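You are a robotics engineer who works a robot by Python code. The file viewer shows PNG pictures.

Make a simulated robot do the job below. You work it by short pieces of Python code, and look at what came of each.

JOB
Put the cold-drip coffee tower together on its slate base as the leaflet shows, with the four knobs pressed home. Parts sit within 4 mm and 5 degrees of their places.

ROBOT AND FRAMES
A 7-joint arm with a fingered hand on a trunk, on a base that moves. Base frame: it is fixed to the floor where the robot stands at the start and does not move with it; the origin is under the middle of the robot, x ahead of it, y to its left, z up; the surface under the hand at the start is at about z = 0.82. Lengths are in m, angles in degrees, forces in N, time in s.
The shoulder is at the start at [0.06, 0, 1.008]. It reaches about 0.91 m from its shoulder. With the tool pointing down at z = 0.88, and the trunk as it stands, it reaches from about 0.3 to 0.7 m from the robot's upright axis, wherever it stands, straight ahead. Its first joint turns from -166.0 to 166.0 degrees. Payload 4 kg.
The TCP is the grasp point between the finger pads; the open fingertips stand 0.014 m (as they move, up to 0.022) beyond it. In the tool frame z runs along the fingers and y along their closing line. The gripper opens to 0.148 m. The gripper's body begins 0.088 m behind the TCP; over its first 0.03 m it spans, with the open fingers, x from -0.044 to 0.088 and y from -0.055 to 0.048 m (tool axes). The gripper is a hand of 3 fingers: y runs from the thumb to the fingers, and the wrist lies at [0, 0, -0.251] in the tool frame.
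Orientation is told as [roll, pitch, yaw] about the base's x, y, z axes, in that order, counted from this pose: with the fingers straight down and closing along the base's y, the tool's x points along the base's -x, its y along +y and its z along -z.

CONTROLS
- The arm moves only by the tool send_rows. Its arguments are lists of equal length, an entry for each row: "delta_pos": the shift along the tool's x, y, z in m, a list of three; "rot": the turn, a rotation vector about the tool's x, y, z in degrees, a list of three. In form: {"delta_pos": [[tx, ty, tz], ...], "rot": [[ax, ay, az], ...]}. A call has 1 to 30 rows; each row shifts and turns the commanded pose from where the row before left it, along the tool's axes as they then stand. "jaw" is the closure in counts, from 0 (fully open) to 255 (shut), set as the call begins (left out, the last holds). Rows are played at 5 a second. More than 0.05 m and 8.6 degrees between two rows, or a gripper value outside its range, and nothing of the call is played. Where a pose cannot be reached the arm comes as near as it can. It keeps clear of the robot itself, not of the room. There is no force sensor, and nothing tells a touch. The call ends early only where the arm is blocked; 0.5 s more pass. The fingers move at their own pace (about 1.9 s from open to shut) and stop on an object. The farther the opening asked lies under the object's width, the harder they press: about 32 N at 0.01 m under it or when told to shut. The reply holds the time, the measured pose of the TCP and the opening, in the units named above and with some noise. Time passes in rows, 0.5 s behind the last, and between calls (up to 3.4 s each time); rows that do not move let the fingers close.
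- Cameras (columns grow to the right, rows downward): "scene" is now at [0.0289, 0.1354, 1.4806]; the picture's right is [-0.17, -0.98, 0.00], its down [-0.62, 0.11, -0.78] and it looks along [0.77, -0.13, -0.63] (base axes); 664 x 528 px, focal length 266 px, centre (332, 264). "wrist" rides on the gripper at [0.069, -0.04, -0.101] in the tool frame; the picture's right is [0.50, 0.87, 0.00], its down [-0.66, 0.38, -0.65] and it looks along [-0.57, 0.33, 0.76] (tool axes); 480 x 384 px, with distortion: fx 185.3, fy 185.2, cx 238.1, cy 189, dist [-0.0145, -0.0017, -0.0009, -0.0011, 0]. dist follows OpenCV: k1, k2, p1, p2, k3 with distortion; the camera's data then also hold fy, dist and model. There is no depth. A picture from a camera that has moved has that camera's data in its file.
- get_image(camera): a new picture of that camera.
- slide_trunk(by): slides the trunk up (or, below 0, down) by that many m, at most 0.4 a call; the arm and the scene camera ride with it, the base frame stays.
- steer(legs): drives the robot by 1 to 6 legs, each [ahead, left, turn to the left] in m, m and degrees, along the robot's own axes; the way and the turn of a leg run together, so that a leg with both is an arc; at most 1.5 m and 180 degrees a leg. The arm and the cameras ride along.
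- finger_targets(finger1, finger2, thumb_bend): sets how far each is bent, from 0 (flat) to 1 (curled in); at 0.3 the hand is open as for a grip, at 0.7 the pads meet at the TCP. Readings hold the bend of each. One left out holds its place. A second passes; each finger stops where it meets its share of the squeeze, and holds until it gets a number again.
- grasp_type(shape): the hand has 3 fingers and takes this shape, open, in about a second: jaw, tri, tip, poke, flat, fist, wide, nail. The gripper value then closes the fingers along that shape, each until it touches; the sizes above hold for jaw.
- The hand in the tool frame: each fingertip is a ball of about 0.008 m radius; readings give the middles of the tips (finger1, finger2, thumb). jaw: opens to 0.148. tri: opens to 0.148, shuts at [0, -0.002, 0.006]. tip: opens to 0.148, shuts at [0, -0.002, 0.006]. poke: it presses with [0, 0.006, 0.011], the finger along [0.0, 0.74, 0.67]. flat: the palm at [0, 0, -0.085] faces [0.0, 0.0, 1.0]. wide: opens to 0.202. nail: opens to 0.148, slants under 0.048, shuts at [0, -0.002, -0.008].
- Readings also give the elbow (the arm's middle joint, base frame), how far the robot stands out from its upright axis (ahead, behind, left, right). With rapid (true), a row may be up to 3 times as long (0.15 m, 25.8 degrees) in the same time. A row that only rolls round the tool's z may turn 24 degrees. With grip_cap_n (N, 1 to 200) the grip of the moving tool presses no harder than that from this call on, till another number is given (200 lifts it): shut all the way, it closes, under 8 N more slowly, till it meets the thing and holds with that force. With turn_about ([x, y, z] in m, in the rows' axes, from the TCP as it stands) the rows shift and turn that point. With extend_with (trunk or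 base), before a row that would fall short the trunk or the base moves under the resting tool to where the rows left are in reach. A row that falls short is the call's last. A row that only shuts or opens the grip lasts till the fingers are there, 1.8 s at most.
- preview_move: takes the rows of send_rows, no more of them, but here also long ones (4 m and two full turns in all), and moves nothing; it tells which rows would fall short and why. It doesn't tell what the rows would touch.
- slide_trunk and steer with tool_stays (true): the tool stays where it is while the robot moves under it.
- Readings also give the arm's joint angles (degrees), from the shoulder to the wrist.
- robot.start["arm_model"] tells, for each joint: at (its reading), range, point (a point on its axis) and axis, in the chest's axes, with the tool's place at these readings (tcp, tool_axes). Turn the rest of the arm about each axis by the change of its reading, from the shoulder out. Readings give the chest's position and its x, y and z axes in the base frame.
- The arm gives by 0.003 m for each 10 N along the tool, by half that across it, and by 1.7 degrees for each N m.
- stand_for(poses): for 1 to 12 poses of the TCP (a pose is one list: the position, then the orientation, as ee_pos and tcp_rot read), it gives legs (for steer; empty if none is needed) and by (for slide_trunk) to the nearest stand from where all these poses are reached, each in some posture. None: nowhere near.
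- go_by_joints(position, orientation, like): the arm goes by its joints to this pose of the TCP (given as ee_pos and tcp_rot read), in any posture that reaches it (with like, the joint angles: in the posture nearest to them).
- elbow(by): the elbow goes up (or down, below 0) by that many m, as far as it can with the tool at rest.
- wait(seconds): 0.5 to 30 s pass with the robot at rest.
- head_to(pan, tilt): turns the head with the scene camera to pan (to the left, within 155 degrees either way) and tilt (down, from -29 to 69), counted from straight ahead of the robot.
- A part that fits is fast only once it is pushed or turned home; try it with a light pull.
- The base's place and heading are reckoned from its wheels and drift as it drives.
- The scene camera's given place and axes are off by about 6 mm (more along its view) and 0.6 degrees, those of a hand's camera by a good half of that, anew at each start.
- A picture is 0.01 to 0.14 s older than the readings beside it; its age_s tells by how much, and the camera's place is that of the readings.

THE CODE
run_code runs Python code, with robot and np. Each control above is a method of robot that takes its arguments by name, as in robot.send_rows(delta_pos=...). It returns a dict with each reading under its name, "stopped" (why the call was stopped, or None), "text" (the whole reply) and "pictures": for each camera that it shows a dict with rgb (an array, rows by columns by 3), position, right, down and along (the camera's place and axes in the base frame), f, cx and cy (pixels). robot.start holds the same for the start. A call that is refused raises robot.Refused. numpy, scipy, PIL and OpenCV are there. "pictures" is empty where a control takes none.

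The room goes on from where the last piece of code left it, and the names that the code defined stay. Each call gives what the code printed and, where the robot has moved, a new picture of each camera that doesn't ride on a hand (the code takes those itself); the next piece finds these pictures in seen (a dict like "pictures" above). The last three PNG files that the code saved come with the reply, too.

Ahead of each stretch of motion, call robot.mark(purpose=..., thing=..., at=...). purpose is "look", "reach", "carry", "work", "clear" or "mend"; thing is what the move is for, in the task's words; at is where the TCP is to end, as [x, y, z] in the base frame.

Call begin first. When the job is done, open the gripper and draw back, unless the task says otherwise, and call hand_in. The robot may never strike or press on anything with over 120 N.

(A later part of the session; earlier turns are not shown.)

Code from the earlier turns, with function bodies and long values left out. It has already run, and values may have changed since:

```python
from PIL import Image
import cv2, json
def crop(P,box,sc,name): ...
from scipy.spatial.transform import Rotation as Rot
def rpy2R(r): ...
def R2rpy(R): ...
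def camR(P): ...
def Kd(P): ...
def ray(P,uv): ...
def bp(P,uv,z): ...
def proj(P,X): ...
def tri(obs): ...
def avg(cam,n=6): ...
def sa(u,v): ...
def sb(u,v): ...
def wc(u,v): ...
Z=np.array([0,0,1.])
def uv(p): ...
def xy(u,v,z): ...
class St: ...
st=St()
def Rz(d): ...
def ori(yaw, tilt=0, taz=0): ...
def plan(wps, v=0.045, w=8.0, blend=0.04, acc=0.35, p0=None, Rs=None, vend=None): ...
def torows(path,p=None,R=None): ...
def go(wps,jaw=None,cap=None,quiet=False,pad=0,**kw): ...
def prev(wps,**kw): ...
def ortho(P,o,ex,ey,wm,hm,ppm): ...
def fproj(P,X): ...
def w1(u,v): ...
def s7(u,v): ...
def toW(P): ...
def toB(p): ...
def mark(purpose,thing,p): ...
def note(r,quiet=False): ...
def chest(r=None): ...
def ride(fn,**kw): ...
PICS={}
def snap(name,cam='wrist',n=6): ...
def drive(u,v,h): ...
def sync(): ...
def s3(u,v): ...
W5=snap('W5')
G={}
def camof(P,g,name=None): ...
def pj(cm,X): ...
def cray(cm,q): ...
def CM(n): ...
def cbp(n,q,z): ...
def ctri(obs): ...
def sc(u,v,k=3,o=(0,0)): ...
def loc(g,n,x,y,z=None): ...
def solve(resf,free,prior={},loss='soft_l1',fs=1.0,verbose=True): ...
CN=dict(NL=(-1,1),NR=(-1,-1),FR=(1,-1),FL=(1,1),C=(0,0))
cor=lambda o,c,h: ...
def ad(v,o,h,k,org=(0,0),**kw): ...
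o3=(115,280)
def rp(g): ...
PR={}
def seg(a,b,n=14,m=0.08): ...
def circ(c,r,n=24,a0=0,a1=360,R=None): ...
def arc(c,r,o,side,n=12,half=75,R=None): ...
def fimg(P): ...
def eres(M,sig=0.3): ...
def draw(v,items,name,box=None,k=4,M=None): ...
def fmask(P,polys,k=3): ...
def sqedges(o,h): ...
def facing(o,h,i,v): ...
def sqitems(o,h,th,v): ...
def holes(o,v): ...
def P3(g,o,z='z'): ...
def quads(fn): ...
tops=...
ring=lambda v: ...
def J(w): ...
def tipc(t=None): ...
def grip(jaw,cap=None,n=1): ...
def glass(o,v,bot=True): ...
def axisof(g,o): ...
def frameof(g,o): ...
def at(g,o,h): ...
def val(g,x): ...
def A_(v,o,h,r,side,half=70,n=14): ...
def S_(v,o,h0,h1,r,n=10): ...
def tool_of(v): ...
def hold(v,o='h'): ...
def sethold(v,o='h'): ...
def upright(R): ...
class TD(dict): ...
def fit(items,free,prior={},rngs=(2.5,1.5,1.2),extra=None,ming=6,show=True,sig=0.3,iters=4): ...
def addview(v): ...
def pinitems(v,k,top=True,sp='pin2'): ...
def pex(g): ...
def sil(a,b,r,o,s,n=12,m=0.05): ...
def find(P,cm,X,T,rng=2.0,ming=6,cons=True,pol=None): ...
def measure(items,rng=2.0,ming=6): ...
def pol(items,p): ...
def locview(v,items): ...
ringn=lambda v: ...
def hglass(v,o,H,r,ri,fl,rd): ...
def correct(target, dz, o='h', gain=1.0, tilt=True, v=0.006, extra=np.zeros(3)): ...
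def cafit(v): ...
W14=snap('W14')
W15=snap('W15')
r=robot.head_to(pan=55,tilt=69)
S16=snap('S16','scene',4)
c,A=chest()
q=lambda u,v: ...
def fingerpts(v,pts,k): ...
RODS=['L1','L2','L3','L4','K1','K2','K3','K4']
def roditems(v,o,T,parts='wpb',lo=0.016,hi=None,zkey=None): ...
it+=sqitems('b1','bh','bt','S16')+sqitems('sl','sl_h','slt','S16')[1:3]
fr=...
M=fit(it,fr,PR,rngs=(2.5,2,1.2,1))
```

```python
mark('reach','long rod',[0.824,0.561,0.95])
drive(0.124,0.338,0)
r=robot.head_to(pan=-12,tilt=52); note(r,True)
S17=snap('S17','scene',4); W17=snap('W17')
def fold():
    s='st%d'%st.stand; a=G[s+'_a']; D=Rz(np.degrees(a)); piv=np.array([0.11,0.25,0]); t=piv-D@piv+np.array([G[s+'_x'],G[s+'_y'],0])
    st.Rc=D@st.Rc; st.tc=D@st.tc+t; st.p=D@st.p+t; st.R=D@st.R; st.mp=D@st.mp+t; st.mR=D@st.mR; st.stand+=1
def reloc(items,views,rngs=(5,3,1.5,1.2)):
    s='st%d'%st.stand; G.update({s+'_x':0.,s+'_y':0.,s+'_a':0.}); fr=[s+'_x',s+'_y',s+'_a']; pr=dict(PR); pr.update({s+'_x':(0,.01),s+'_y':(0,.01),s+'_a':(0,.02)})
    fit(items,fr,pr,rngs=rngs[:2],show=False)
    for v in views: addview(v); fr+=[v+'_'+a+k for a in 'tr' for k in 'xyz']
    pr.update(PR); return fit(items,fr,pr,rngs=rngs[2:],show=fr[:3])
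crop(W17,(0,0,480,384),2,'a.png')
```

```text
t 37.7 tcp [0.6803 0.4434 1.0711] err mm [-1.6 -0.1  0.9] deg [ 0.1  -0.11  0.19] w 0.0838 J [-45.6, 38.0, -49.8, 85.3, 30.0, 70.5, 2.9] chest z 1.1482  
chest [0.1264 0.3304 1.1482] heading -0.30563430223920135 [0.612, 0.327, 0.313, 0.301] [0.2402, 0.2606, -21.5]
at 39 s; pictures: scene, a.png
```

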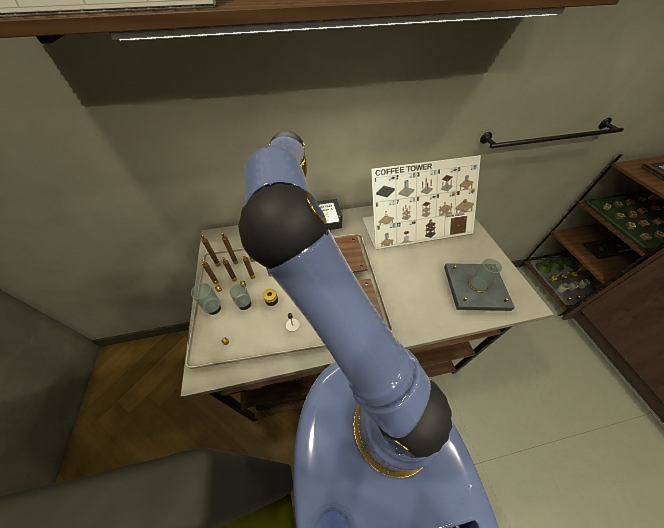

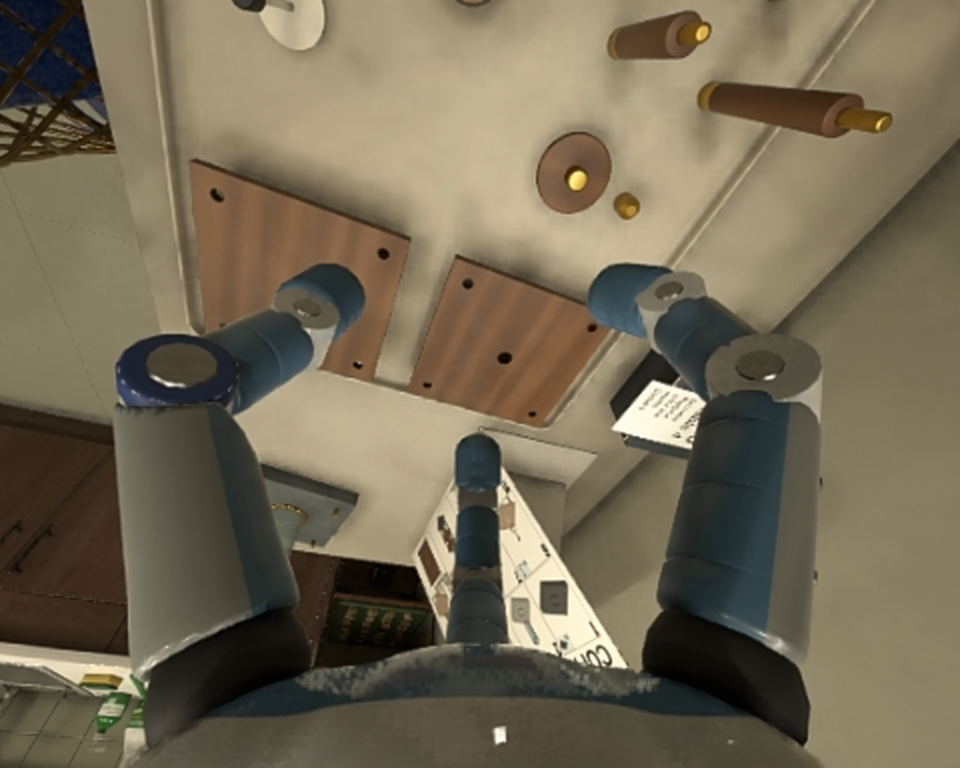

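```python
FAZ=[30,150,-90]
def fchain(rho):
    xs=[.008,.016,.034,.05,.082,.11]
    return [(0.036,-0.088),(np.interp(rho,xs,[.044,.049,.059,.066,.066,.075]),np.interp(rho,xs,[-.041,-.042,-.044,-.047,-.048,-.052])),(np.interp(rho,xs,[.017,.025,.042,.055,.077,.1]),np.interp(rho,xs,[-.017,-.017,-.018,-.018,-.018,-.032])),(rho,np.interp(rho,[.082,.11],[.006,-.012]))]
def fpoints(tips):
    out=[]
    for az,t in zip(FAZ,tips):
        e=np.array([np.cos(np.radians(az)),np.sin(np.radians(az)),0]); ch=[r*e+z*Z for r,z in fchain(np.hypot(t[0],t[1]))]; rad=[.016,.015,.0125,.011]
        for i in range(3):
            for s in np.linspace(0,1,8): out.append(np.r_[ch[i]*(1-s)+ch[i+1]*s,rad[i]*(1-s)+rad[i+1]*s])
    return np.array(out)
def automask(v):
    P=PICS[v]; cm=camof(P,G); m=np.zeros((384,480),np.uint8); a=np.linspace(0,2*np.pi,14,endpoint=False)
    for p in fpoints(P['tips']):
        X=P['tcp']+P['tR']@p[:3]; d=X-cm[0]; d/=np.linalg.norm(d); e1=np.cross(d,[1,0,0]); e1/=np.linalg.norm(e1); e2=np.cross(d,e1)
        cv2.fillPoly(m,[pj(cm,X+p[3]*(np.cos(a)[:,None]*e1+np.sin(a)[:,None]*e2)).round().astype(np.int32)],1)
    m[320:]=1; P['mask']=m>0; return P['mask']
m=automask('W17'); im=W17['rgb'].copy(); im[m]=im[m]*0.5+[100,0,0]; crop(im,(0,0,480,384),2,'a.png')
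fmask(S17,[[(238,150),(305,128),(330,230),(450,400),(500,528),(290,528),(295,410),(330,360),(240,250)]],1)
trayrods=lambda v,os,parts='wb',**k: sum([pol(roditems(v,o,o[0],parts,zkey='ty_z',**k),1) for o in os],[])
it=sqitems('b1','bh','bt','W17')+sqitems('b2','bh','bt','W17')+holes('b1','W17')+holes('b2','W17')+trayrods('W17',['L1','K1'])+sqitems('sl','sl_h','slt','S17')+trayrods('S17',['L3','L4','K3','K4'])
M=reloc(it,['W17']); fold(); print(chest()[0])
draw('W17',it,'b.png',(80,0,460,230),3,M)
def shoulder(): c,A=chest(); return c+A@np.array([0.06,0,0])
def azof(p): d=np.array(p)-shoulder(); return np.degrees(np.arctan2(d[1],d[0]))
def wristd(p,R): return np.linalg.norm(np.array(p)+R@np.array([0,0,-.251])-shoulder())
for o in RODS:
    p=np.array([G[o+'_x'],G[o+'_y'],G['ty_z']+G[o[0]+'h']-.008]); az=azof(p); print(o,round(az,1),[round(wristd(p+[0,0,.03],ori(az-90,t,az)),3) for t in(0,5,10,15,20,25,30,35)])
```

```text
st2_x=-0.0013(0.2) st2_y=0.0022(0.3) st2_a=-0.0005(0.3) | n 536 med 0.14 rms 0.24
[0.1251 0.3321 1.1484]
L1 19.7 [np.float64(0.684), np.float64(0.662), np.float64(0.64), np.float64(0.618), np.float64(0.597), np.float64(0.576), np.float64(0.556), np.float64(0.536)]
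L2 24.6 [np.float64(0.711), np.float64(0.689), np.float64(0.668), np.float64(0.646), np.float64(0.624), np.float64(0.603), np.float64(0.583), np.float64(0.564)]
L3 29.1 [np.float64(0.743), np.float64(0.721), np.float64(0.699), np.float64(0.677), np.float64(0.656), np.float64(0.635), np.float64(0.615), np.float64(0.595)]
L4 33.2 [np.float64(0.779), np.float64(0.757), np.float64(0.735), np.float64(0.714), np.float64(0.692), np.float64(0.671), np.float64(0.651), np.float64(0.632)]
K1 22.6 [np.float64(0.608), np.float64(0.586), np.float64(0.565), np.float64(0.543), np.float64(0.522), np.float64(0.501), np.float64(0.481), np.float64(0.462)]
K2 27.9 [np.float64(0.638), np.float64(0.616), np.float64(0.595), np.float64(0.573), np.float64(0.552), np.float64(0.531), np.float64(0.511), np.float64(0.492)]
K3 32.7 [np.float64(0.674), np.float64(0.652), np.float64(0.63), np.float64(0.608), np.float64(0.587), np.float64(0.566), np.float64(0.546), np.float64(0.528)]
K4 37.0 [np.float64(0.713), np.float64(0.692), np.float64(0.67), np.float64(0.648), np.float64(0.627), np.float64(0.606), np.float64(0.586), np.float64(0.568)]
at 39 s; pictures: a.png, b.png
```

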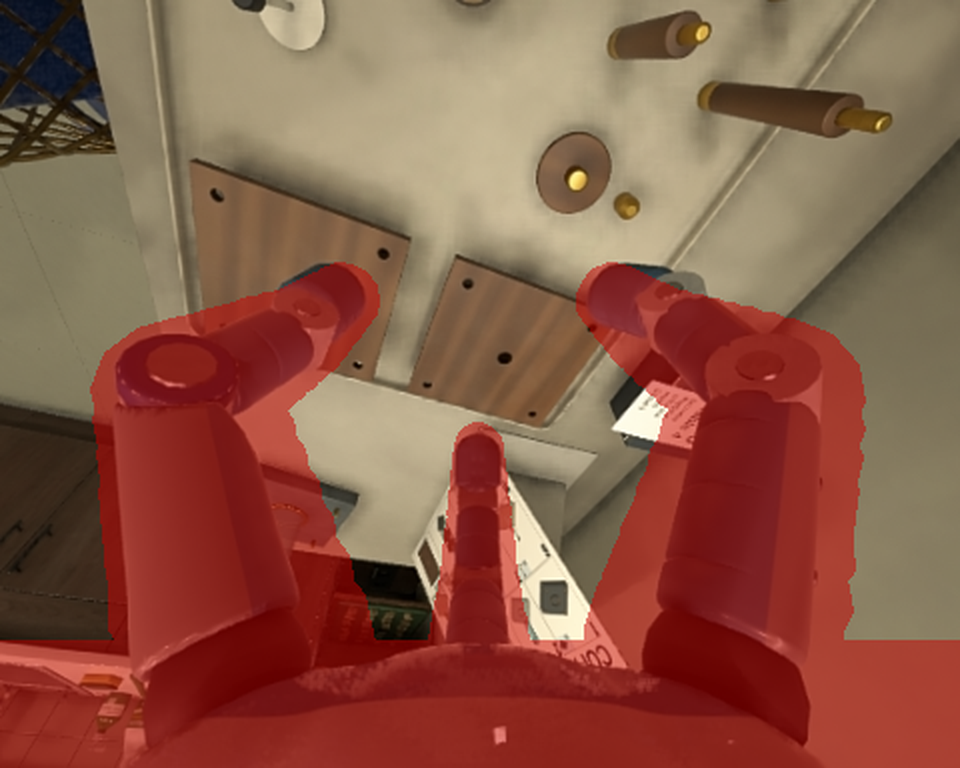

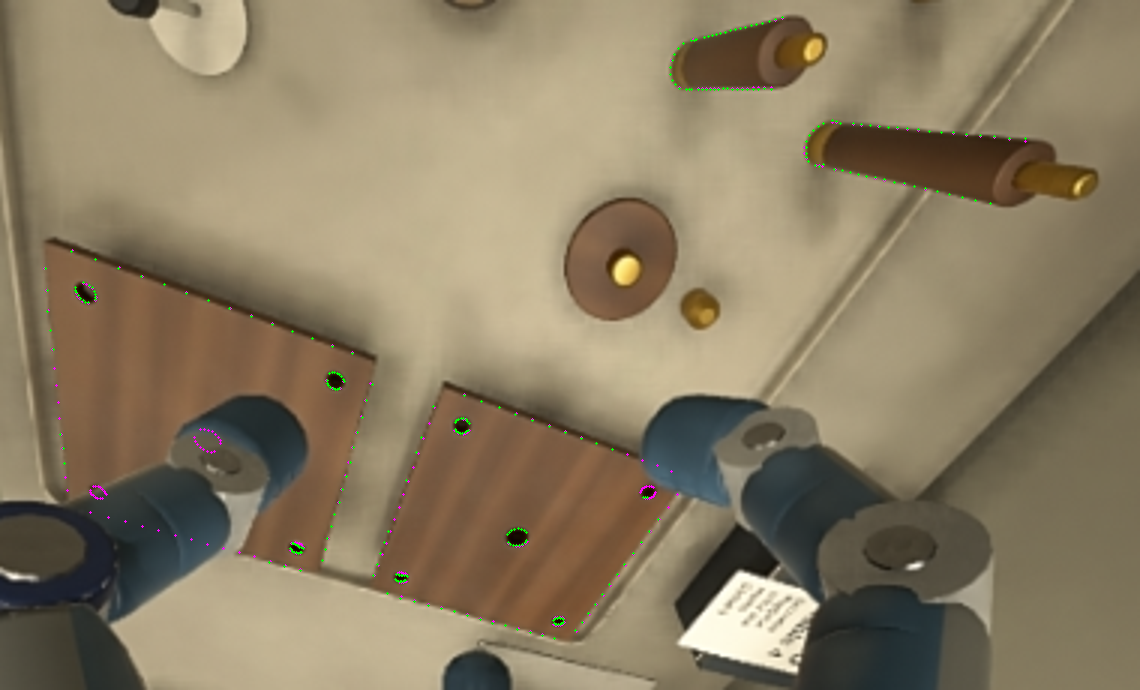

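```python
GP=np.array([0,0.001,0.006])
def tipsfor(w): rho=w/2+0.008; return [[rho*np.cos(np.radians(a)),rho*np.sin(np.radians(a)),0.006] for a in FAZ]
def rodobs(names):
    ob=[]
    for o in names:
        b=np.array([G[o+'_x'],G[o+'_y'],G.get(o+'_z',G['ty_z'])]); T=o[0]
        ob+=[(o,b,G[T+'h'],.0087),(o,b,G[T+'t']+.002,.004)]
    return ob
def clearance(path,w,obs):
    fp=np.vstack([fpoints(tipsfor(w)),[[0.069,-0.04,-0.115,0.022]],[[0,0,-0.13,0.05]]]); best={}
    for p,R in path:
        X=p+fp[:,:3]@R.T
        for n,b,h,r in obs:
            dr=np.hypot(X[:,0]-b[0],X[:,1]-b[1])-r; dz=np.maximum(X[:,2]-b[2]-h,b[2]-X[:,2]); d=np.where((dr<0)&(dz<0),np.maximum(dr,dz),np.hypot(np.maximum(dr,0),np.maximum(dz,0)))-fp[:,3]
            best[n]=min(best.get(n,9),d.min())
    return {k:round(v*1e3) for k,v in best.items() if v<0.03}
def dense(wps,**k): return plan(wps,v=0.005,w=2,**k)
intray=list(RODS)
def rodgrasp(o,tilt,dyaw=-90):
    g=np.array([G[o+'_x'],G[o+'_y'],G['ty_z']+G[o[0]+'h']-.012]); az=azof(g); R=ori(az+dyaw,tilt,az); return g-R@GP,R
pg,Rg=rodgrasp('L1',8); ph=pg-Rg[:,2]*0.06
print(clearance(dense([(ph,Rg),(pg,Rg)]),0.04,rodobs(intray)))
prev([(ph,Rg),(pg,Rg)])
mark('reach','long rod',pg)
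go([(ph+[-0.01,-0.01,0.015],Rg),(ph,Rg,0.02)],jaw=J(0.04))
def trayfit(v,o,others=()):
    snap(v); automask(v); x,y=G[o+'_x'],G[o+'_y']; G.update(t_x=x,t_y=y)
    it=pol(roditems(v,'t',o[0],'wb',zkey='ty_z'),1)+roditems(v,'t',o[0],'s',zkey='ty_z')
    M=fit(it,['t_x','t_y'],{'t_x':(x,.003),'t_y':(y,.003)},rngs=(4,2,1.2)); d=np.array([G['t_x']-x,G['t_y']-y,0]); print('seen offset mm',d*1e3)
    draw(v,it,'a.png',(120,40,360,240),4,M); return d
d=trayfit('W18','L1')
```

```text
{'L1': 7, 'L2': 2, 'K1': 30}
8 rows: every row is in reach
fingertips at the last pose, as now bent (base frame): [[0.994, 0.265, 0.951], [0.993, 0.179, 0.952], [0.919, 0.224, 0.94]]
t 41.3 tcp [0.8151 0.5565 1.0093] err mm [ 0.5 -0.8 -1.9] deg [0.06 0.13 0.16] w 0.0398 J [-31.5, 63.3, -35.0, 41.1, 32.8, 74.2, -11.4] chest z 1.1484  
t_x=0.8240(0.1) t_y=0.5616(0.1) | n 54 med 0.13 rms 0.18
seen offset mm [-0.2039  0.8818  0.    ]
at 41 s; pictures: scene, a.png
```

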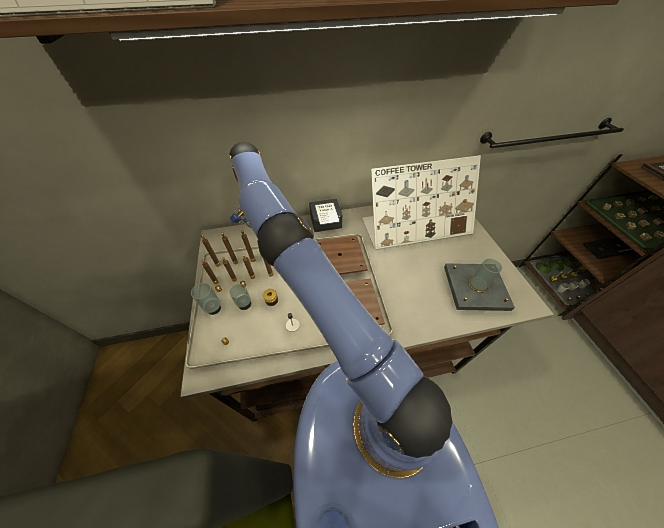

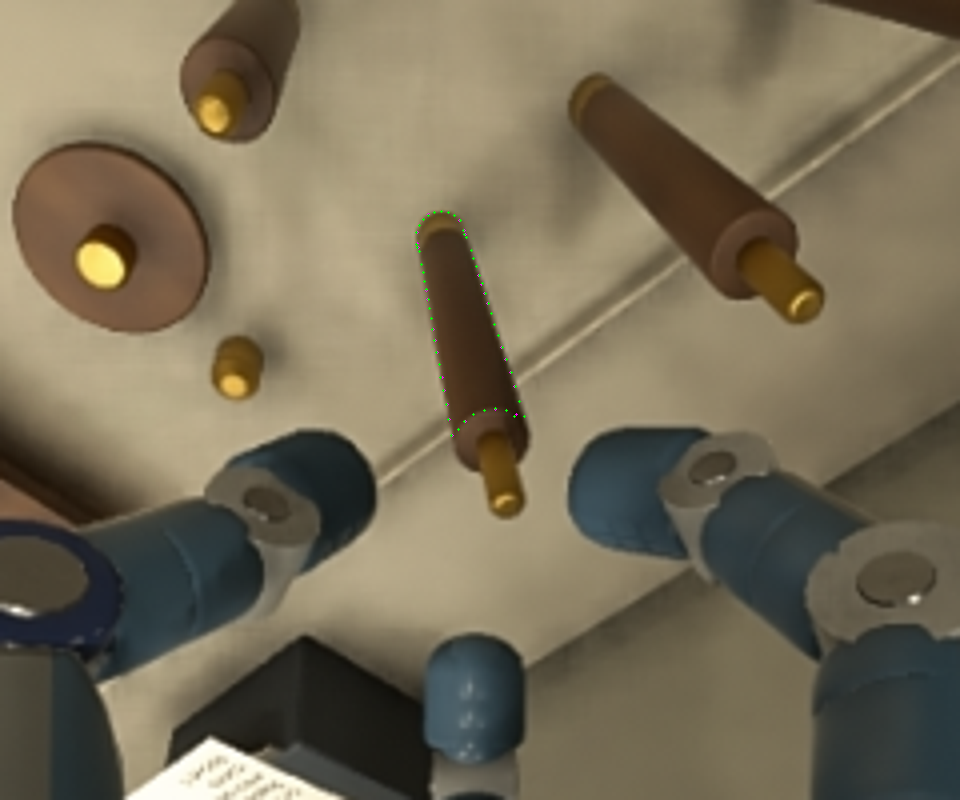

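```python
for dy in(-90,-105,-120,-135):
    pg,Rg=rodgrasp('L1',8,dy); print(dy,clearance(dense([(pg-Rg[:,2]*.03,Rg),(pg,Rg)]),0.038,rodobs(intray)))
pg,Rg=rodgrasp('L1',8,-115); pg=pg+d
def aim(p,R):
    # commanded pose that should give the measured pose (p,R), from the last offset
    return p+(st.p-st.mp), Rot.from_rotvec(0.7*Rot.from_matrix(st.R@st.mR.T).as_rotvec()).as_matrix()@R
pc,Rc_=aim(pg,Rg)
cl=clearance(dense([(pg-Rg[:,2]*.03,Rg),(pg,Rg)]),0.038,rodobs(intray)); print(cl); assert min(cl.values())>4
go([(pc-Rg[:,2]*.03,Rc_,0.02),(pc,Rc_,0.015)],jaw=J(0.038),blend=0.01); print(st.mp-pg)
d=trayfit('W19','L1'); X=np.array([G['t_x'],G['t_y'],0]); g=st.mp+st.mR@GP; print('grip point - rod',(g-X)*1e3)
```

```text
-90 {'L1': 6, 'L2': 3, 'K1': 30}
-105 {'L1': 6, 'L2': 9, 'K1': 25}
-120 {'L1': 5, 'L2': 20, 'K1': 24}
-135 {'L1': 5, 'K1': 30}
{'L1': 6, 'L2': 15, 'K1': 24}
t 43.2 tcp [0.8201 0.561  0.9537] err mm [-1.6 -1.2 -0. ] deg [-0.04 -0.04  0.27] w 0.0349 J [-32.3, 68.1, -36.3, 42.4, 36.2, 68.7, 12.3] chest z 1.1484  
[-0.0021 -0.0004  0.0019]
t_x=0.8240(0.1) t_y=0.5613(0.1) | n 54 med 0.18 rms 0.20
seen offset mm [-0.161   0.6263  0.    ]
grip point - rod [ -2.1214  -0.1499 947.8884]
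at 43 s; pictures: scene, a.png
```

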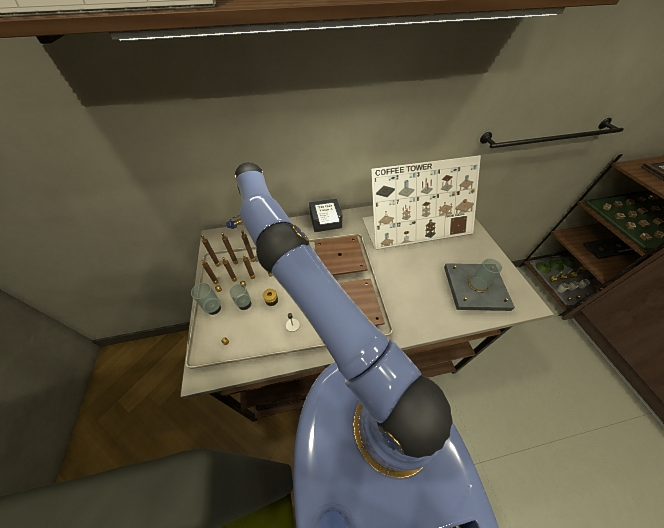

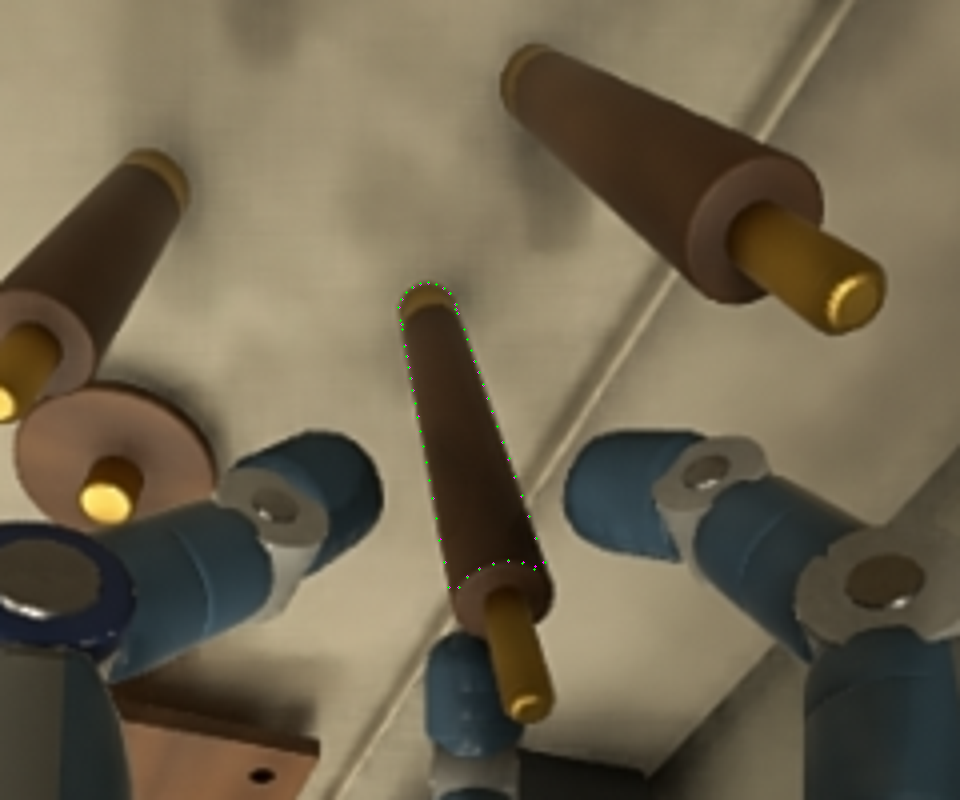

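```python
go([(st.p+[0.0022,0.0002,-0.001],None,0.003)],acc=1)
grip(255,12)
v='W20'; snap(v); automask(v)
def heldrod(v,T,z0,sz=.0005,parts='wb',x=None,polr=1,rngs=(5,3,1.5,1.2),gp=True):
    P=PICS[v]; c=P['tcp']+P['tR']@tipc(P['tips'])[0]
    G.update(h_z=z0); 
    if x is not None: G.update(h_x=x[0],h_y=x[1],h_tx=0.,h_ty=0.)
    it=pol(roditems(v,'h',T,parts,hi=G[T+'h']-.03),polr)+roditems(v,'h',T,'s')+pol(roditems(v,'h',T,'p'),(-1,-.6,.5))
    ex=lambda g:[(at(g,'h',(c[2]-g['h_z'])/axisof(g,'h')[2])-c)[k]/.002 for k in(0,1)]
    M=fit(it,['h_x','h_y','h_z','h_tx','h_ty'],{'h_z':(z0,sz),'h_tx':(0,.1),'h_ty':(0,.1)},rngs=rngs,extra=ex); print('axis - tips mm',np.array(ex(G))*2)
    return it,M
it,M=heldrod(v,'L',G['ty_z'],x=(G['t_x'],G['t_y'])); draw(v,it,'a.png',(170,90,310,240),6,M); hold(v)
```

```text
t 43.8 tcp [0.8215 0.561  0.9549] err mm [-2.4 -1.4  2.2] deg [-0.05 -0.14  0.26] w 0.0349 J [-31.9, 68.5, -36.3, 41.2, 36.1, 69.3, 12.7] chest z 1.1484  
t 45.1 tcp [0.8216 0.5613 0.9541] err mm [-2.3 -1.   1.4] deg [ 0.15 -0.16  0.26] w 0.013 J [-31.9, 68.6, -36.2, 41.2, 36.2, 69.2, 12.7] chest z 1.1484  
  tips [[0.0133, 0.0066, 0.0057], [-0.0135, 0.0088, 0.0055], [0.0001, -0.0142, 0.0061]] centre [-0.0007  0.0009  0.0058] rho 0.0151 [0.66, 0.66, 0.67]
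h_x=0.8251(0.2) h_y=0.5616(0.2) h_z=0.8242(0.5) h_tx=-0.0216(5.0) h_ty=0.0088(6.5) | n 45 med 0.07 rms 0.10
axis - tips mm [-0.7907  1.8417]
in hand: foot [-0.0073 -0.0135  0.129 ] axis [ 0.0679  0.1081 -0.9918]
at 45 s; pictures: scene, a.png
```

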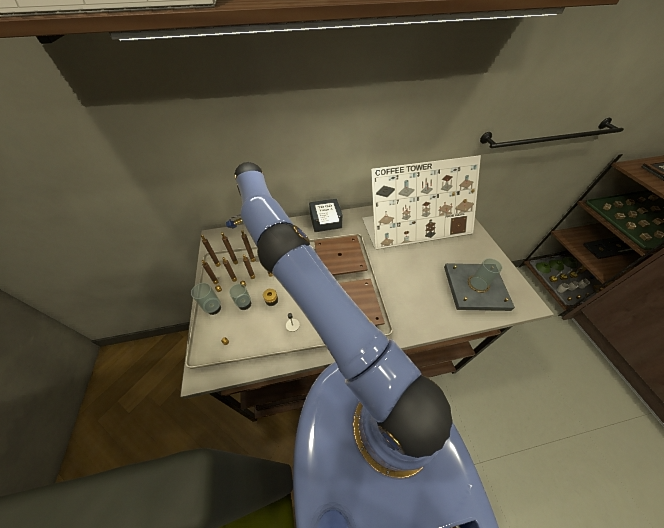

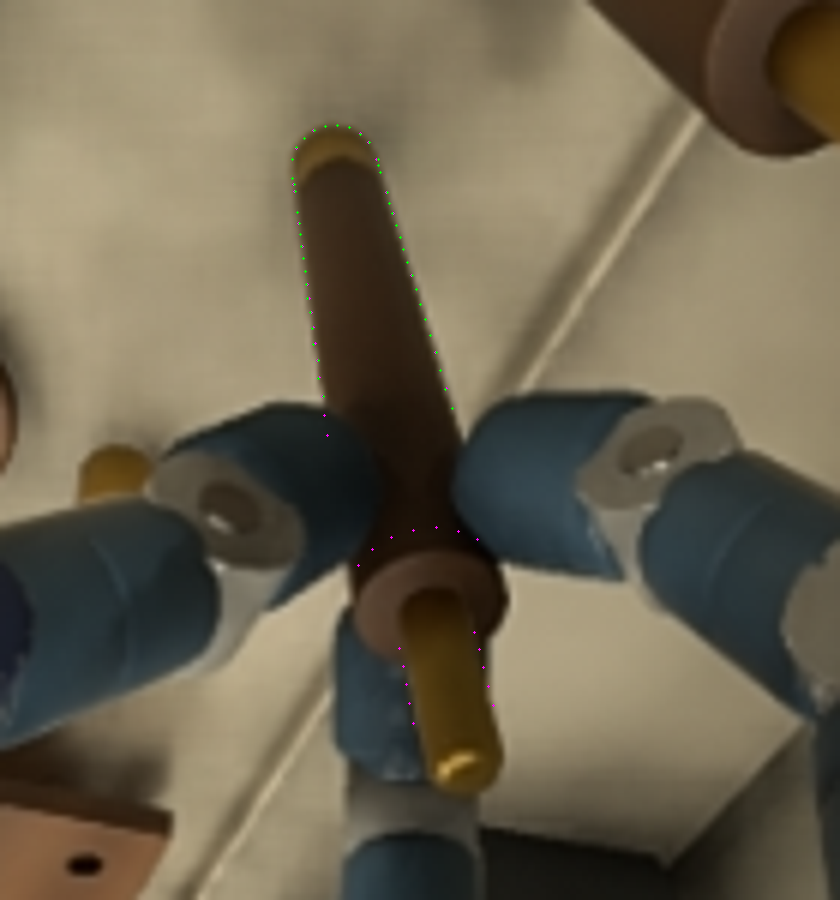

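```python
def measure(items,rng=2.0,ming=6):
    M=[]
    for v,f in items:
        cm=CM(v); X,T=f(G,cm[0]); P=PICS[v]; fimg(P)
        if getattr(f,'nomask',False): P={k:x for k,x in P.items() if k!='mask'}
        q,n,ok=find(P,cm,X,T,rng,getattr(f,'ming',ming),pol=getattr(f,'pol',None))
        if ok.sum()>=3: M.append((v,f,q,n,ok))
    return M
def nomask(items,ming=None):
    for v,f in items:
        f.nomask=True
        if ming: f.ming=ming
    return items
G.update(sr=.0083,ptr=.004)
def rodtop(v,o,T,zkey=None):
    def A(g,h): return np.array([g[o+'_x'],g[o+'_y'],g[zkey or o+'_z']])+axisof(g,o)*h
    it=pol([(v,lambda g,c:arc(A(g,g[T+'h']),g['sr'],c,'near',12,60,frameof(g,o)))],-1)
    it+=pol([(v,lambda g,c,s=s:sil(A(g,g[T+'h']+.009),A(g,g[T+'t']),g['pr'],c,s,6)) for s in(1,-1)],(-.7,-.15,.7))
    it+=pol([(v,lambda g,c:arc(A(g,g[T+'t']),g['ptr'],c,'far',9,60,frameof(g,o)))],(-.7,-.15,.7))
    return nomask(it,2.5)
G.update(Lt=.158,t_x=.824,t_y=.5614)
it=[]
for v in('W18','W19'): it+=pol(roditems(v,'t','L','wb',zkey='ty_z'),1)+rodtop(v,'t','L','ty_z')
addview('W18');addview('W19')
M=fit(it,['t_x','t_y','Lh','Lt','sr','pr','ptr','rr','fr']+[v+'_t'+k for v in('W18','W19') for k in 'xyz'],{**PR,'ptr':(.004,.0002)},rngs=(2.5,1.5,1.2)); im1=draw('W19',it,None,(190,95,290,230),7,M)
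def heldrod(v,T,z0,sz=.0005,parts='wb',x=None,polr=1,polb=None,rngs=(5,3,1.5,1.2),lo=.016):
    P=PICS[v]; c=P['tcp']+P['tR']@tipc(P['tips'])[0]
    G.update(h_z=z0)
    if x is not None: G.update(h_x=x[0],h_y=x[1],h_tx=0.,h_ty=0.)
    it=pol(roditems(v,'h',T,'w',lo=lo,hi=G[T+'h']-.03),polr)+pol(roditems(v,'h',T,'b'),polr if polb is None else polb)+rodtop(v,'h',T)
    ex=lambda g:[(at(g,'h',(c[2]-g['h_z'])/axisof(g,'h')[2])-c)[k]/.002 for k in(0,1)]
    M=fit(it,['h_x','h_y','h_z','h_tx','h_ty'],{'h_z':(z0,sz),'h_tx':(0,.1),'h_ty':(0,.1)},rngs=rngs,extra=ex,ming=4); print('axis - tips mm (tool)',P['tR'].T@np.r_[np.array(ex(G))*2,0],'z0 %.4f'%z0)
    return it,M
it,M=heldrod('W20','L',G['ty_z'],.002,x=(G['t_x'],G['t_y'])); im2=draw('W20',it,None,(190,95,290,230),7,M); hold('W20')
Image.fromarray(np.hstack([im1,im2])).save('a.png')
```

```text
t_x=0.8239(0.4) t_y=0.5616(0.4) Lh=0.1333(0.5) Lt=0.1565(0.4) sr=0.0081(0.2) pr=0.0040(0.1) ptr=0.0040(0.2) rr=0.0088(0.0) fr=0.0085(0.1) W18_tx=-0.0001(0.4) W18_ty=-0.0000(0.4) W18_tz=0.0003(0.4) W19_tx=0.0001(0.4) W19_ty=0.0000(0.4) W19_tz=-0.0004(0.4) | n 134 med 0.09 rms 0.21
h_x=0.8249(0.1) h_y=0.5618(0.2) h_z=0.8244(0.4) h_tx=-0.0081(1.3) h_ty=-0.0088(1.9) | n 69 med 0.09 rms 0.24
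axis - tips mm (tool) [-0.1283  0.7286  0.088 ] z0 0.8242
in hand: foot [-0.0072 -0.0137  0.1288] axis [ 0.0516  0.1231 -0.9911]
at 45 s; pictures: a.png
```

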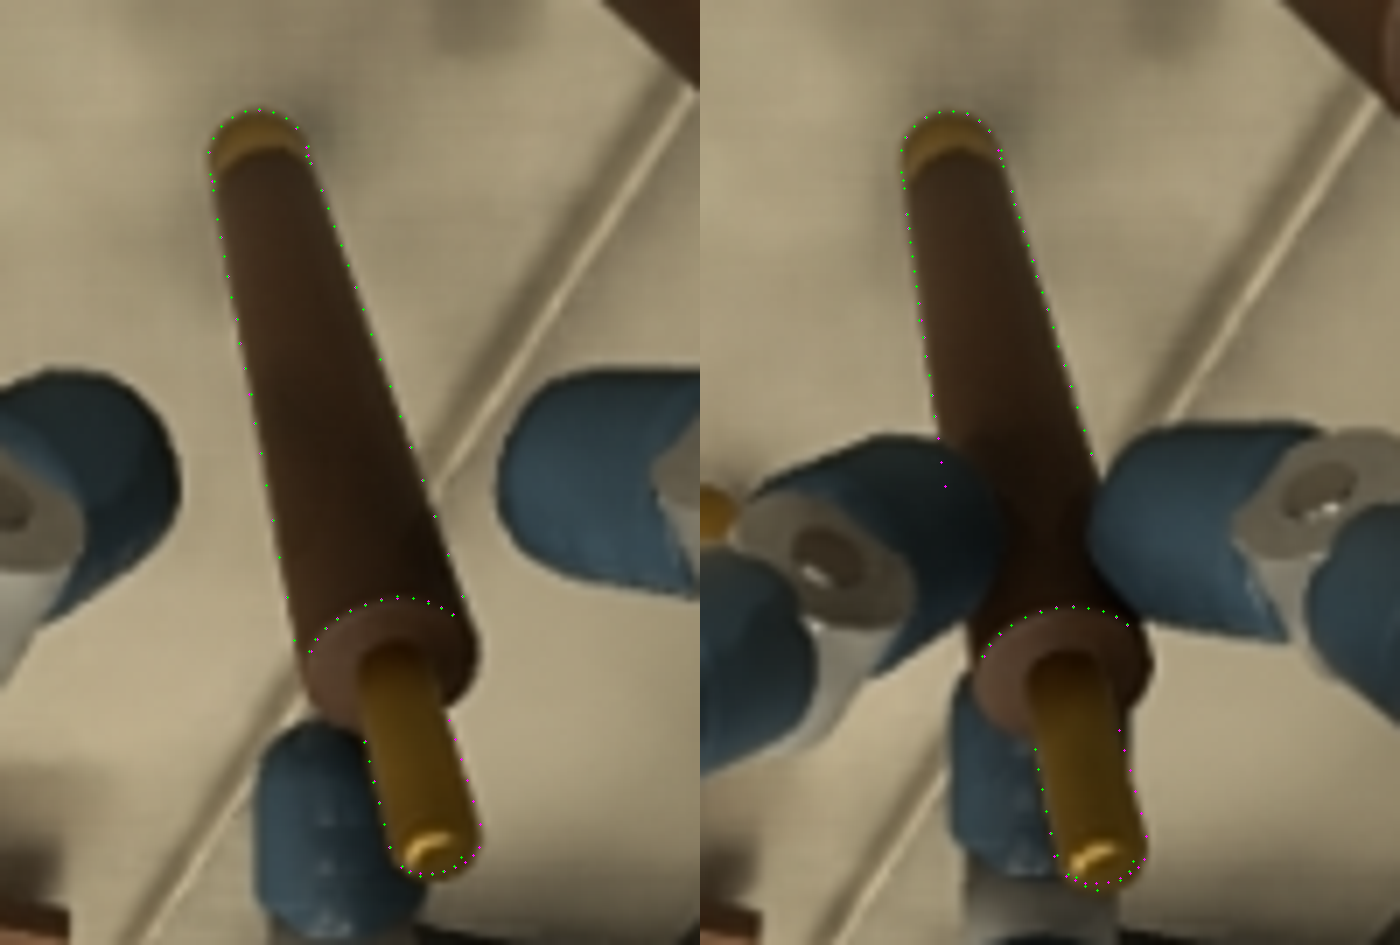

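```python
def pinxy(k,z=None): return loc(G,'sl',CN[k][0]*.066,CN[k][1]*.066,z)
def Rfor(dturn):
    # present grip turned about the vertical, part upright
    return upright(Rz(dturn)@st.mR)
def carry(foot,dturn,via,lift=0.03,last=0.025,vl=0.015,**k):
    R=Rfor(dturn); pp=foot-R@st.hp; pc,Rc_=aim(pp,R); wps=[(st.p+[0,0,lift],None,vl)]
    for f,s in via:
        Rv=Rz(dturn*s)@st.R; wps.append((np.array(f)-Rv@st.hp,Rv))
    wps+=[(pc+[0,0,last],Rc_),(pc,Rc_,0.012)]
    print('max wrist dist %.3f'%max(wristd(p,R) for p,R in plan(wps,blend=0.02)))
    return wps
intray.remove('L1')
foot=pinxy('FL',G['sl_z']+0.013+0.012)
wps=carry(foot,azof(foot)-azof(st.mp),[([0.79,0.50,0.895],0.1),([0.69,0.18,0.90],0.55)])
print(clearance(dense(wps,blend=0.02),0.015,rodobs(intray)))
mark('carry','long rod',wps[-1][0]-[0,0,0.025])
go(wps,blend=0.02)
v='W21'; snap(v); automask(v); crop(PICS[v],(0,0,480,384),2,'b.png'); S21=snap('S21','scene',4)
```

```text
max wrist dist 0.647
{'L2': 20}
t 50.0 tcp [ 0.6139 -0.0859  0.9968] err mm [ 0.4 -3.4 -0.9] deg [ 0.1  -0.16  0.34] w 0.0128 J [15.8, 54.9, -52.1, 73.2, 46.1, 64.6, -0.8] chest z 1.1481
at 50 s; pictures: scene, b.png
```

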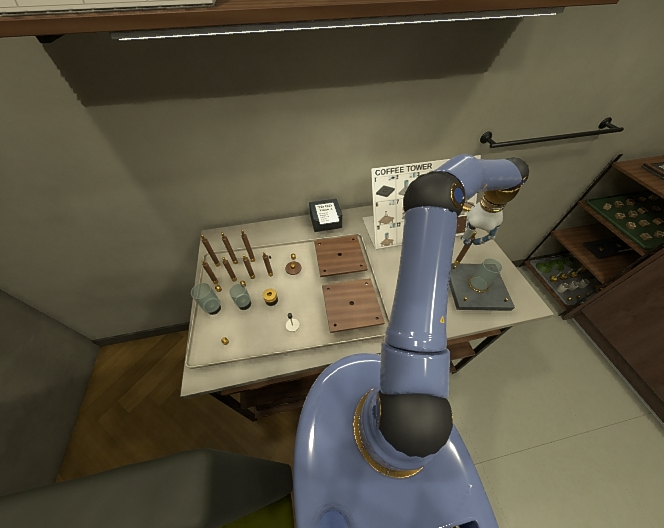

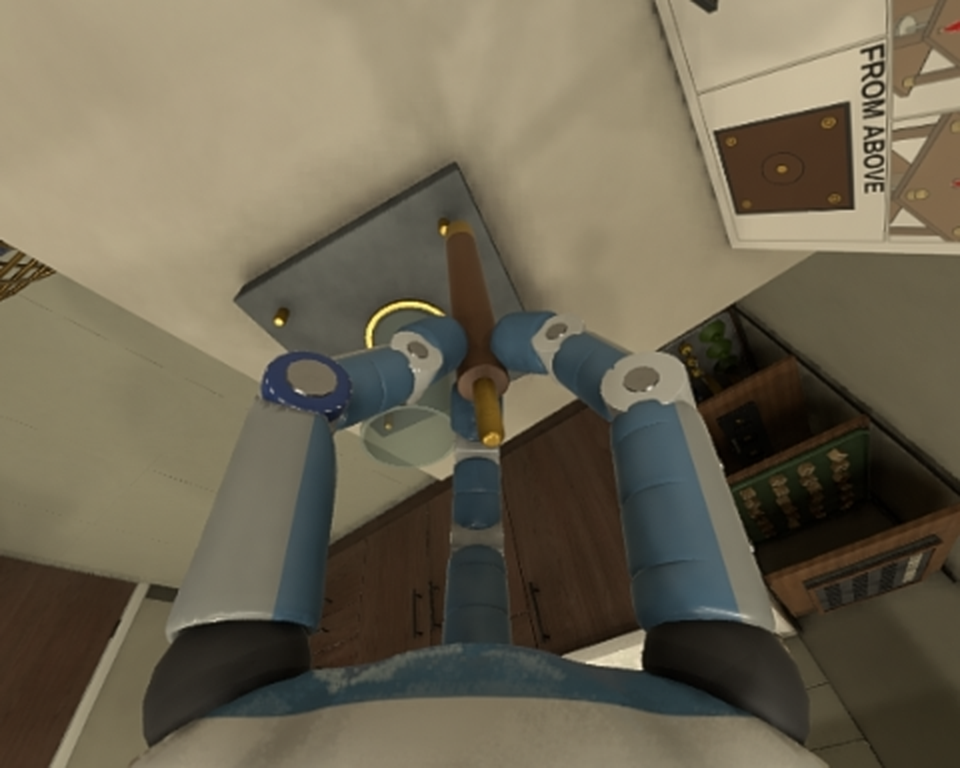

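```python
def addview(v,t=.0005,r=.0015):
    for k in 'xyz': G[v+'_t'+k]=0.;G[v+'_r'+k]=0.;PR[v+'_t'+k]=(0,t);PR[v+'_r'+k]=(0,r)
VK=lambda v:[v+'_'+a+k for a in 'tr' for k in 'xyz']
BRASS=(1,.4,-1)   # brass is more yellow than slate
def pins2(v,k):
    b=lambda g,h:loc(g,'sl',CN[k][0]*.066,CN[k][1]*.066,g['sl_z']+h)
    it=[(v,lambda g,c:arc(b(g,0),g['pn_r'],c,'near',8,70))]+[(v,lambda g,c,s=s:sil(b(g,0),b(g,.011),g['pn_r'],c,s,4,.2)) for s in(1,-1)]
    return pol(it,(-.3,0,1))
def slateitems(v,pins=()): return pol(sqitems('sl','sl_h','slt',v),1)+sum([pins2(v,k) for k in pins],[])
def occl(v,cyls):
    # add cylinders (foot,top,radius) to the mask
    P=PICS[v]; cm=camof(P,G); m=P['mask'].astype(np.uint8)
    for a,b,r in cyls:
        q=np.vstack([pj(cm,circ(np.array(x),r,16)[0]) for x in(a,b)]); cv2.fillConvexPoly(m,cv2.convexHull(q.round().astype(np.int32)),1)
    return m>0
def heldmask(v,T):
    return occl(v,[(P3(G,'h'),at(G,'h',G[T+'h']),.0105)])
def viewfit(v,items,mask,t=.001,r=.002):
    P=PICS[v]; m0=P['mask']; P['mask']=mask; addview(v,t,r); M=fit(items,VK(v),PR,rngs=(4,2,1.2),show=VK(v)[:3]); P['mask']=m0; return M
def rodplace(v,T,k,pins,polr=(-.6,.4,.7)):
    if v not in PICS: snap(v)
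    automask(v); sethold(v); z0=G['h_z']
    for key in VK(v): G.pop(key,None)
    it2,M2=heldrod(v,T,z0,.001,polr=polr,polb=(-1,-.5,.6),rngs=(6,3,1.5))
    it1=slateitems(v,pins); M1=viewfit(v,it1,heldmask(v,T))
    # shift the rod with the view's correction, then refit
    P=PICS[v]; D=Rot.from_rotvec([G[v+'_r'+a] for a in 'xyz']).as_matrix(); X=P['tcp']+D@(P3(G,'h')-P['tcp'])+[G[v+'_t'+a] for a in 'xyz']; a=D@axisof(G,'h')
    hold(v); G.update(h_x=X[0],h_y=X[1],h_z=X[2],h_tx=a[0]/a[2],h_ty=a[1]/a[2])
    e=pinxy(k)-P3(G,'h'); print('pin - foot mm',np.round(e*1e3,1),'tilt deg',np.degrees([G['h_tx'],G['h_ty']]).round(2))
    draw(v,it1+it2,'a.png',(110,60,310,235),5,M1+M2); return e
e=rodplace('W21','L','FL',['FL','NL'])
it=pol(roditems('S21','h','L','w',hi=.1),1)+slateitems('S21'); draw('S21',it,'b.png',(435,215,525,320),8);
```

```text
h_x=0.6189(0.1) h_y=-0.0905(0.2) h_z=0.8667(0.4) h_tx=-0.0355(1.5) h_ty=0.0107(2.0) | n 74 med 0.22 rms 0.56
axis - tips mm (tool) [0.4353 2.165  0.2927] z0 0.8671
W21_tx=-0.0007(0.3) W21_ty=-0.0002(0.3) W21_tz=-0.0015(0.4) | n 60 med 0.15 rms 0.22
in hand: foot [-0.0039 -0.01    0.1299] axis [ 0.023   0.101  -0.9946]
pin - foot mm [ -6.2   5.1 -20.8] tilt deg [-1.87  0.68]
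at 50 s; pictures: a.png, b.png
```

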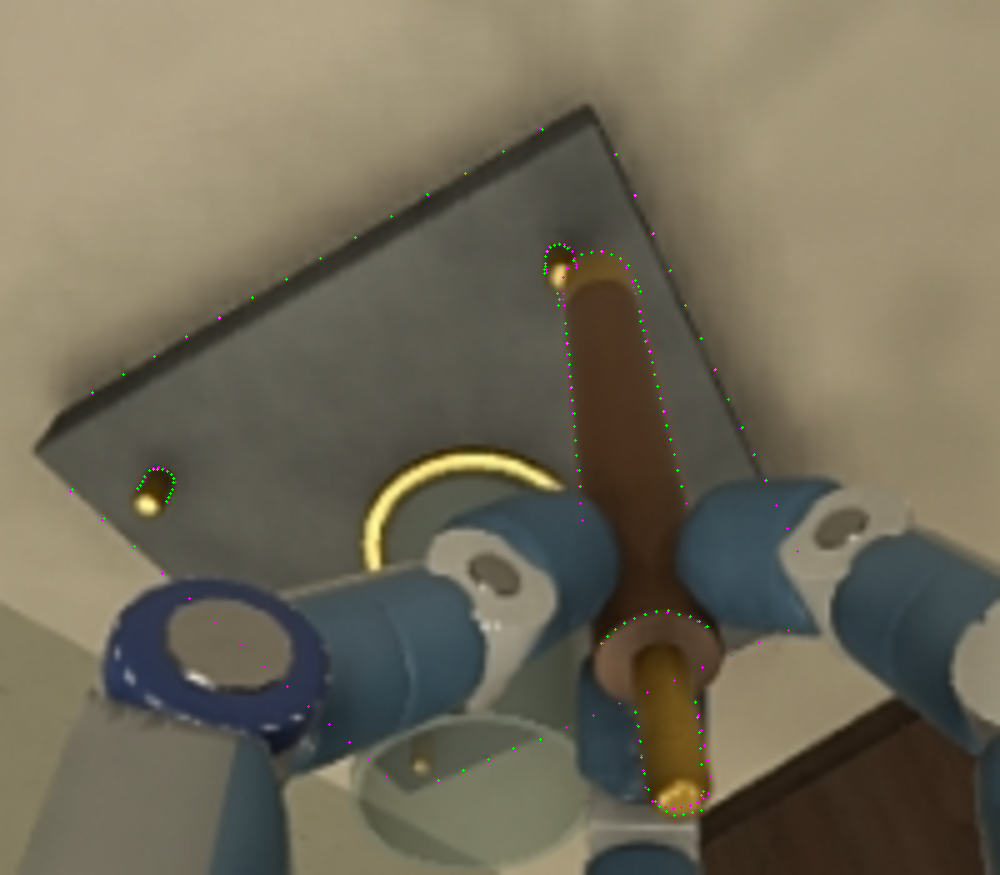

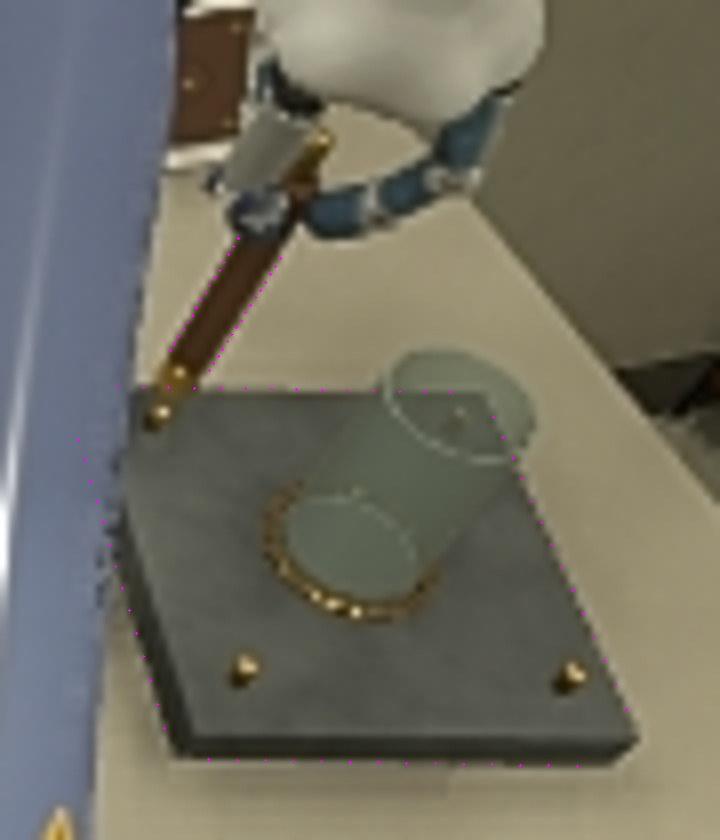

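```python
def correct(target,dz,o='h',tilt=True,v=0.005,extra=np.zeros(3),gain=1.):
    f=P3(G,o); a=axisof(G,o); ax=np.cross(a,Z); s=np.linalg.norm(ax)
    D=Rot.from_rotvec(ax/s*np.arcsin(s)).as_matrix() if tilt and s>1e-6 else np.eye(3)
    lever=-st.mR@st.hp; d=np.r_[(np.array(target)-f)[:2]*gain,-dz]+extra
    pn=st.p+(D@lever-lever)+d; print('shift mm',np.round(d*1e3,1),'turn deg %.2f'%(np.degrees(np.arcsin(s))*tilt))
    return go([(pn,D@st.R,v)],acc=1,w=2)
correct(pinxy('FL'),0.003)
e=rodplace('W22','L','FL',['FL','NL'])
```

```text
shift mm [-6.2  5.1 -3. ] turn deg 1.98
t 50.7 tcp [ 0.6111 -0.0821  0.9943] err mm [-0.6 -3.2 -0.5] deg [-0.05 -0.01  0.18] w 0.0128 J [15.5, 55.9, -52.4, 72.2, 44.9, 66.1, 0.5] chest z 1.1482  
h_x=0.6113(0.1) h_y=-0.0873(0.2) h_z=0.8633(0.4) h_tx=0.0000(1.4) h_ty=0.0082(2.0) | n 67 med 0.18 rms 0.46
axis - tips mm (tool) [0.0852 2.9001 0.3016] z0 0.8641
W22_tx=-0.0002(0.3) W22_ty=0.0007(0.3) W22_tz=-0.0008(0.4) | n 50 med 0.10 rms 0.17
in hand: foot [-0.0046 -0.0086  0.1307] axis [ 0.0256  0.0951 -0.9951]
pin - foot mm [  0.7   0.8 -18.2] tilt deg [0.12 0.51]
at 51 s; pictures: scene, a.png
```

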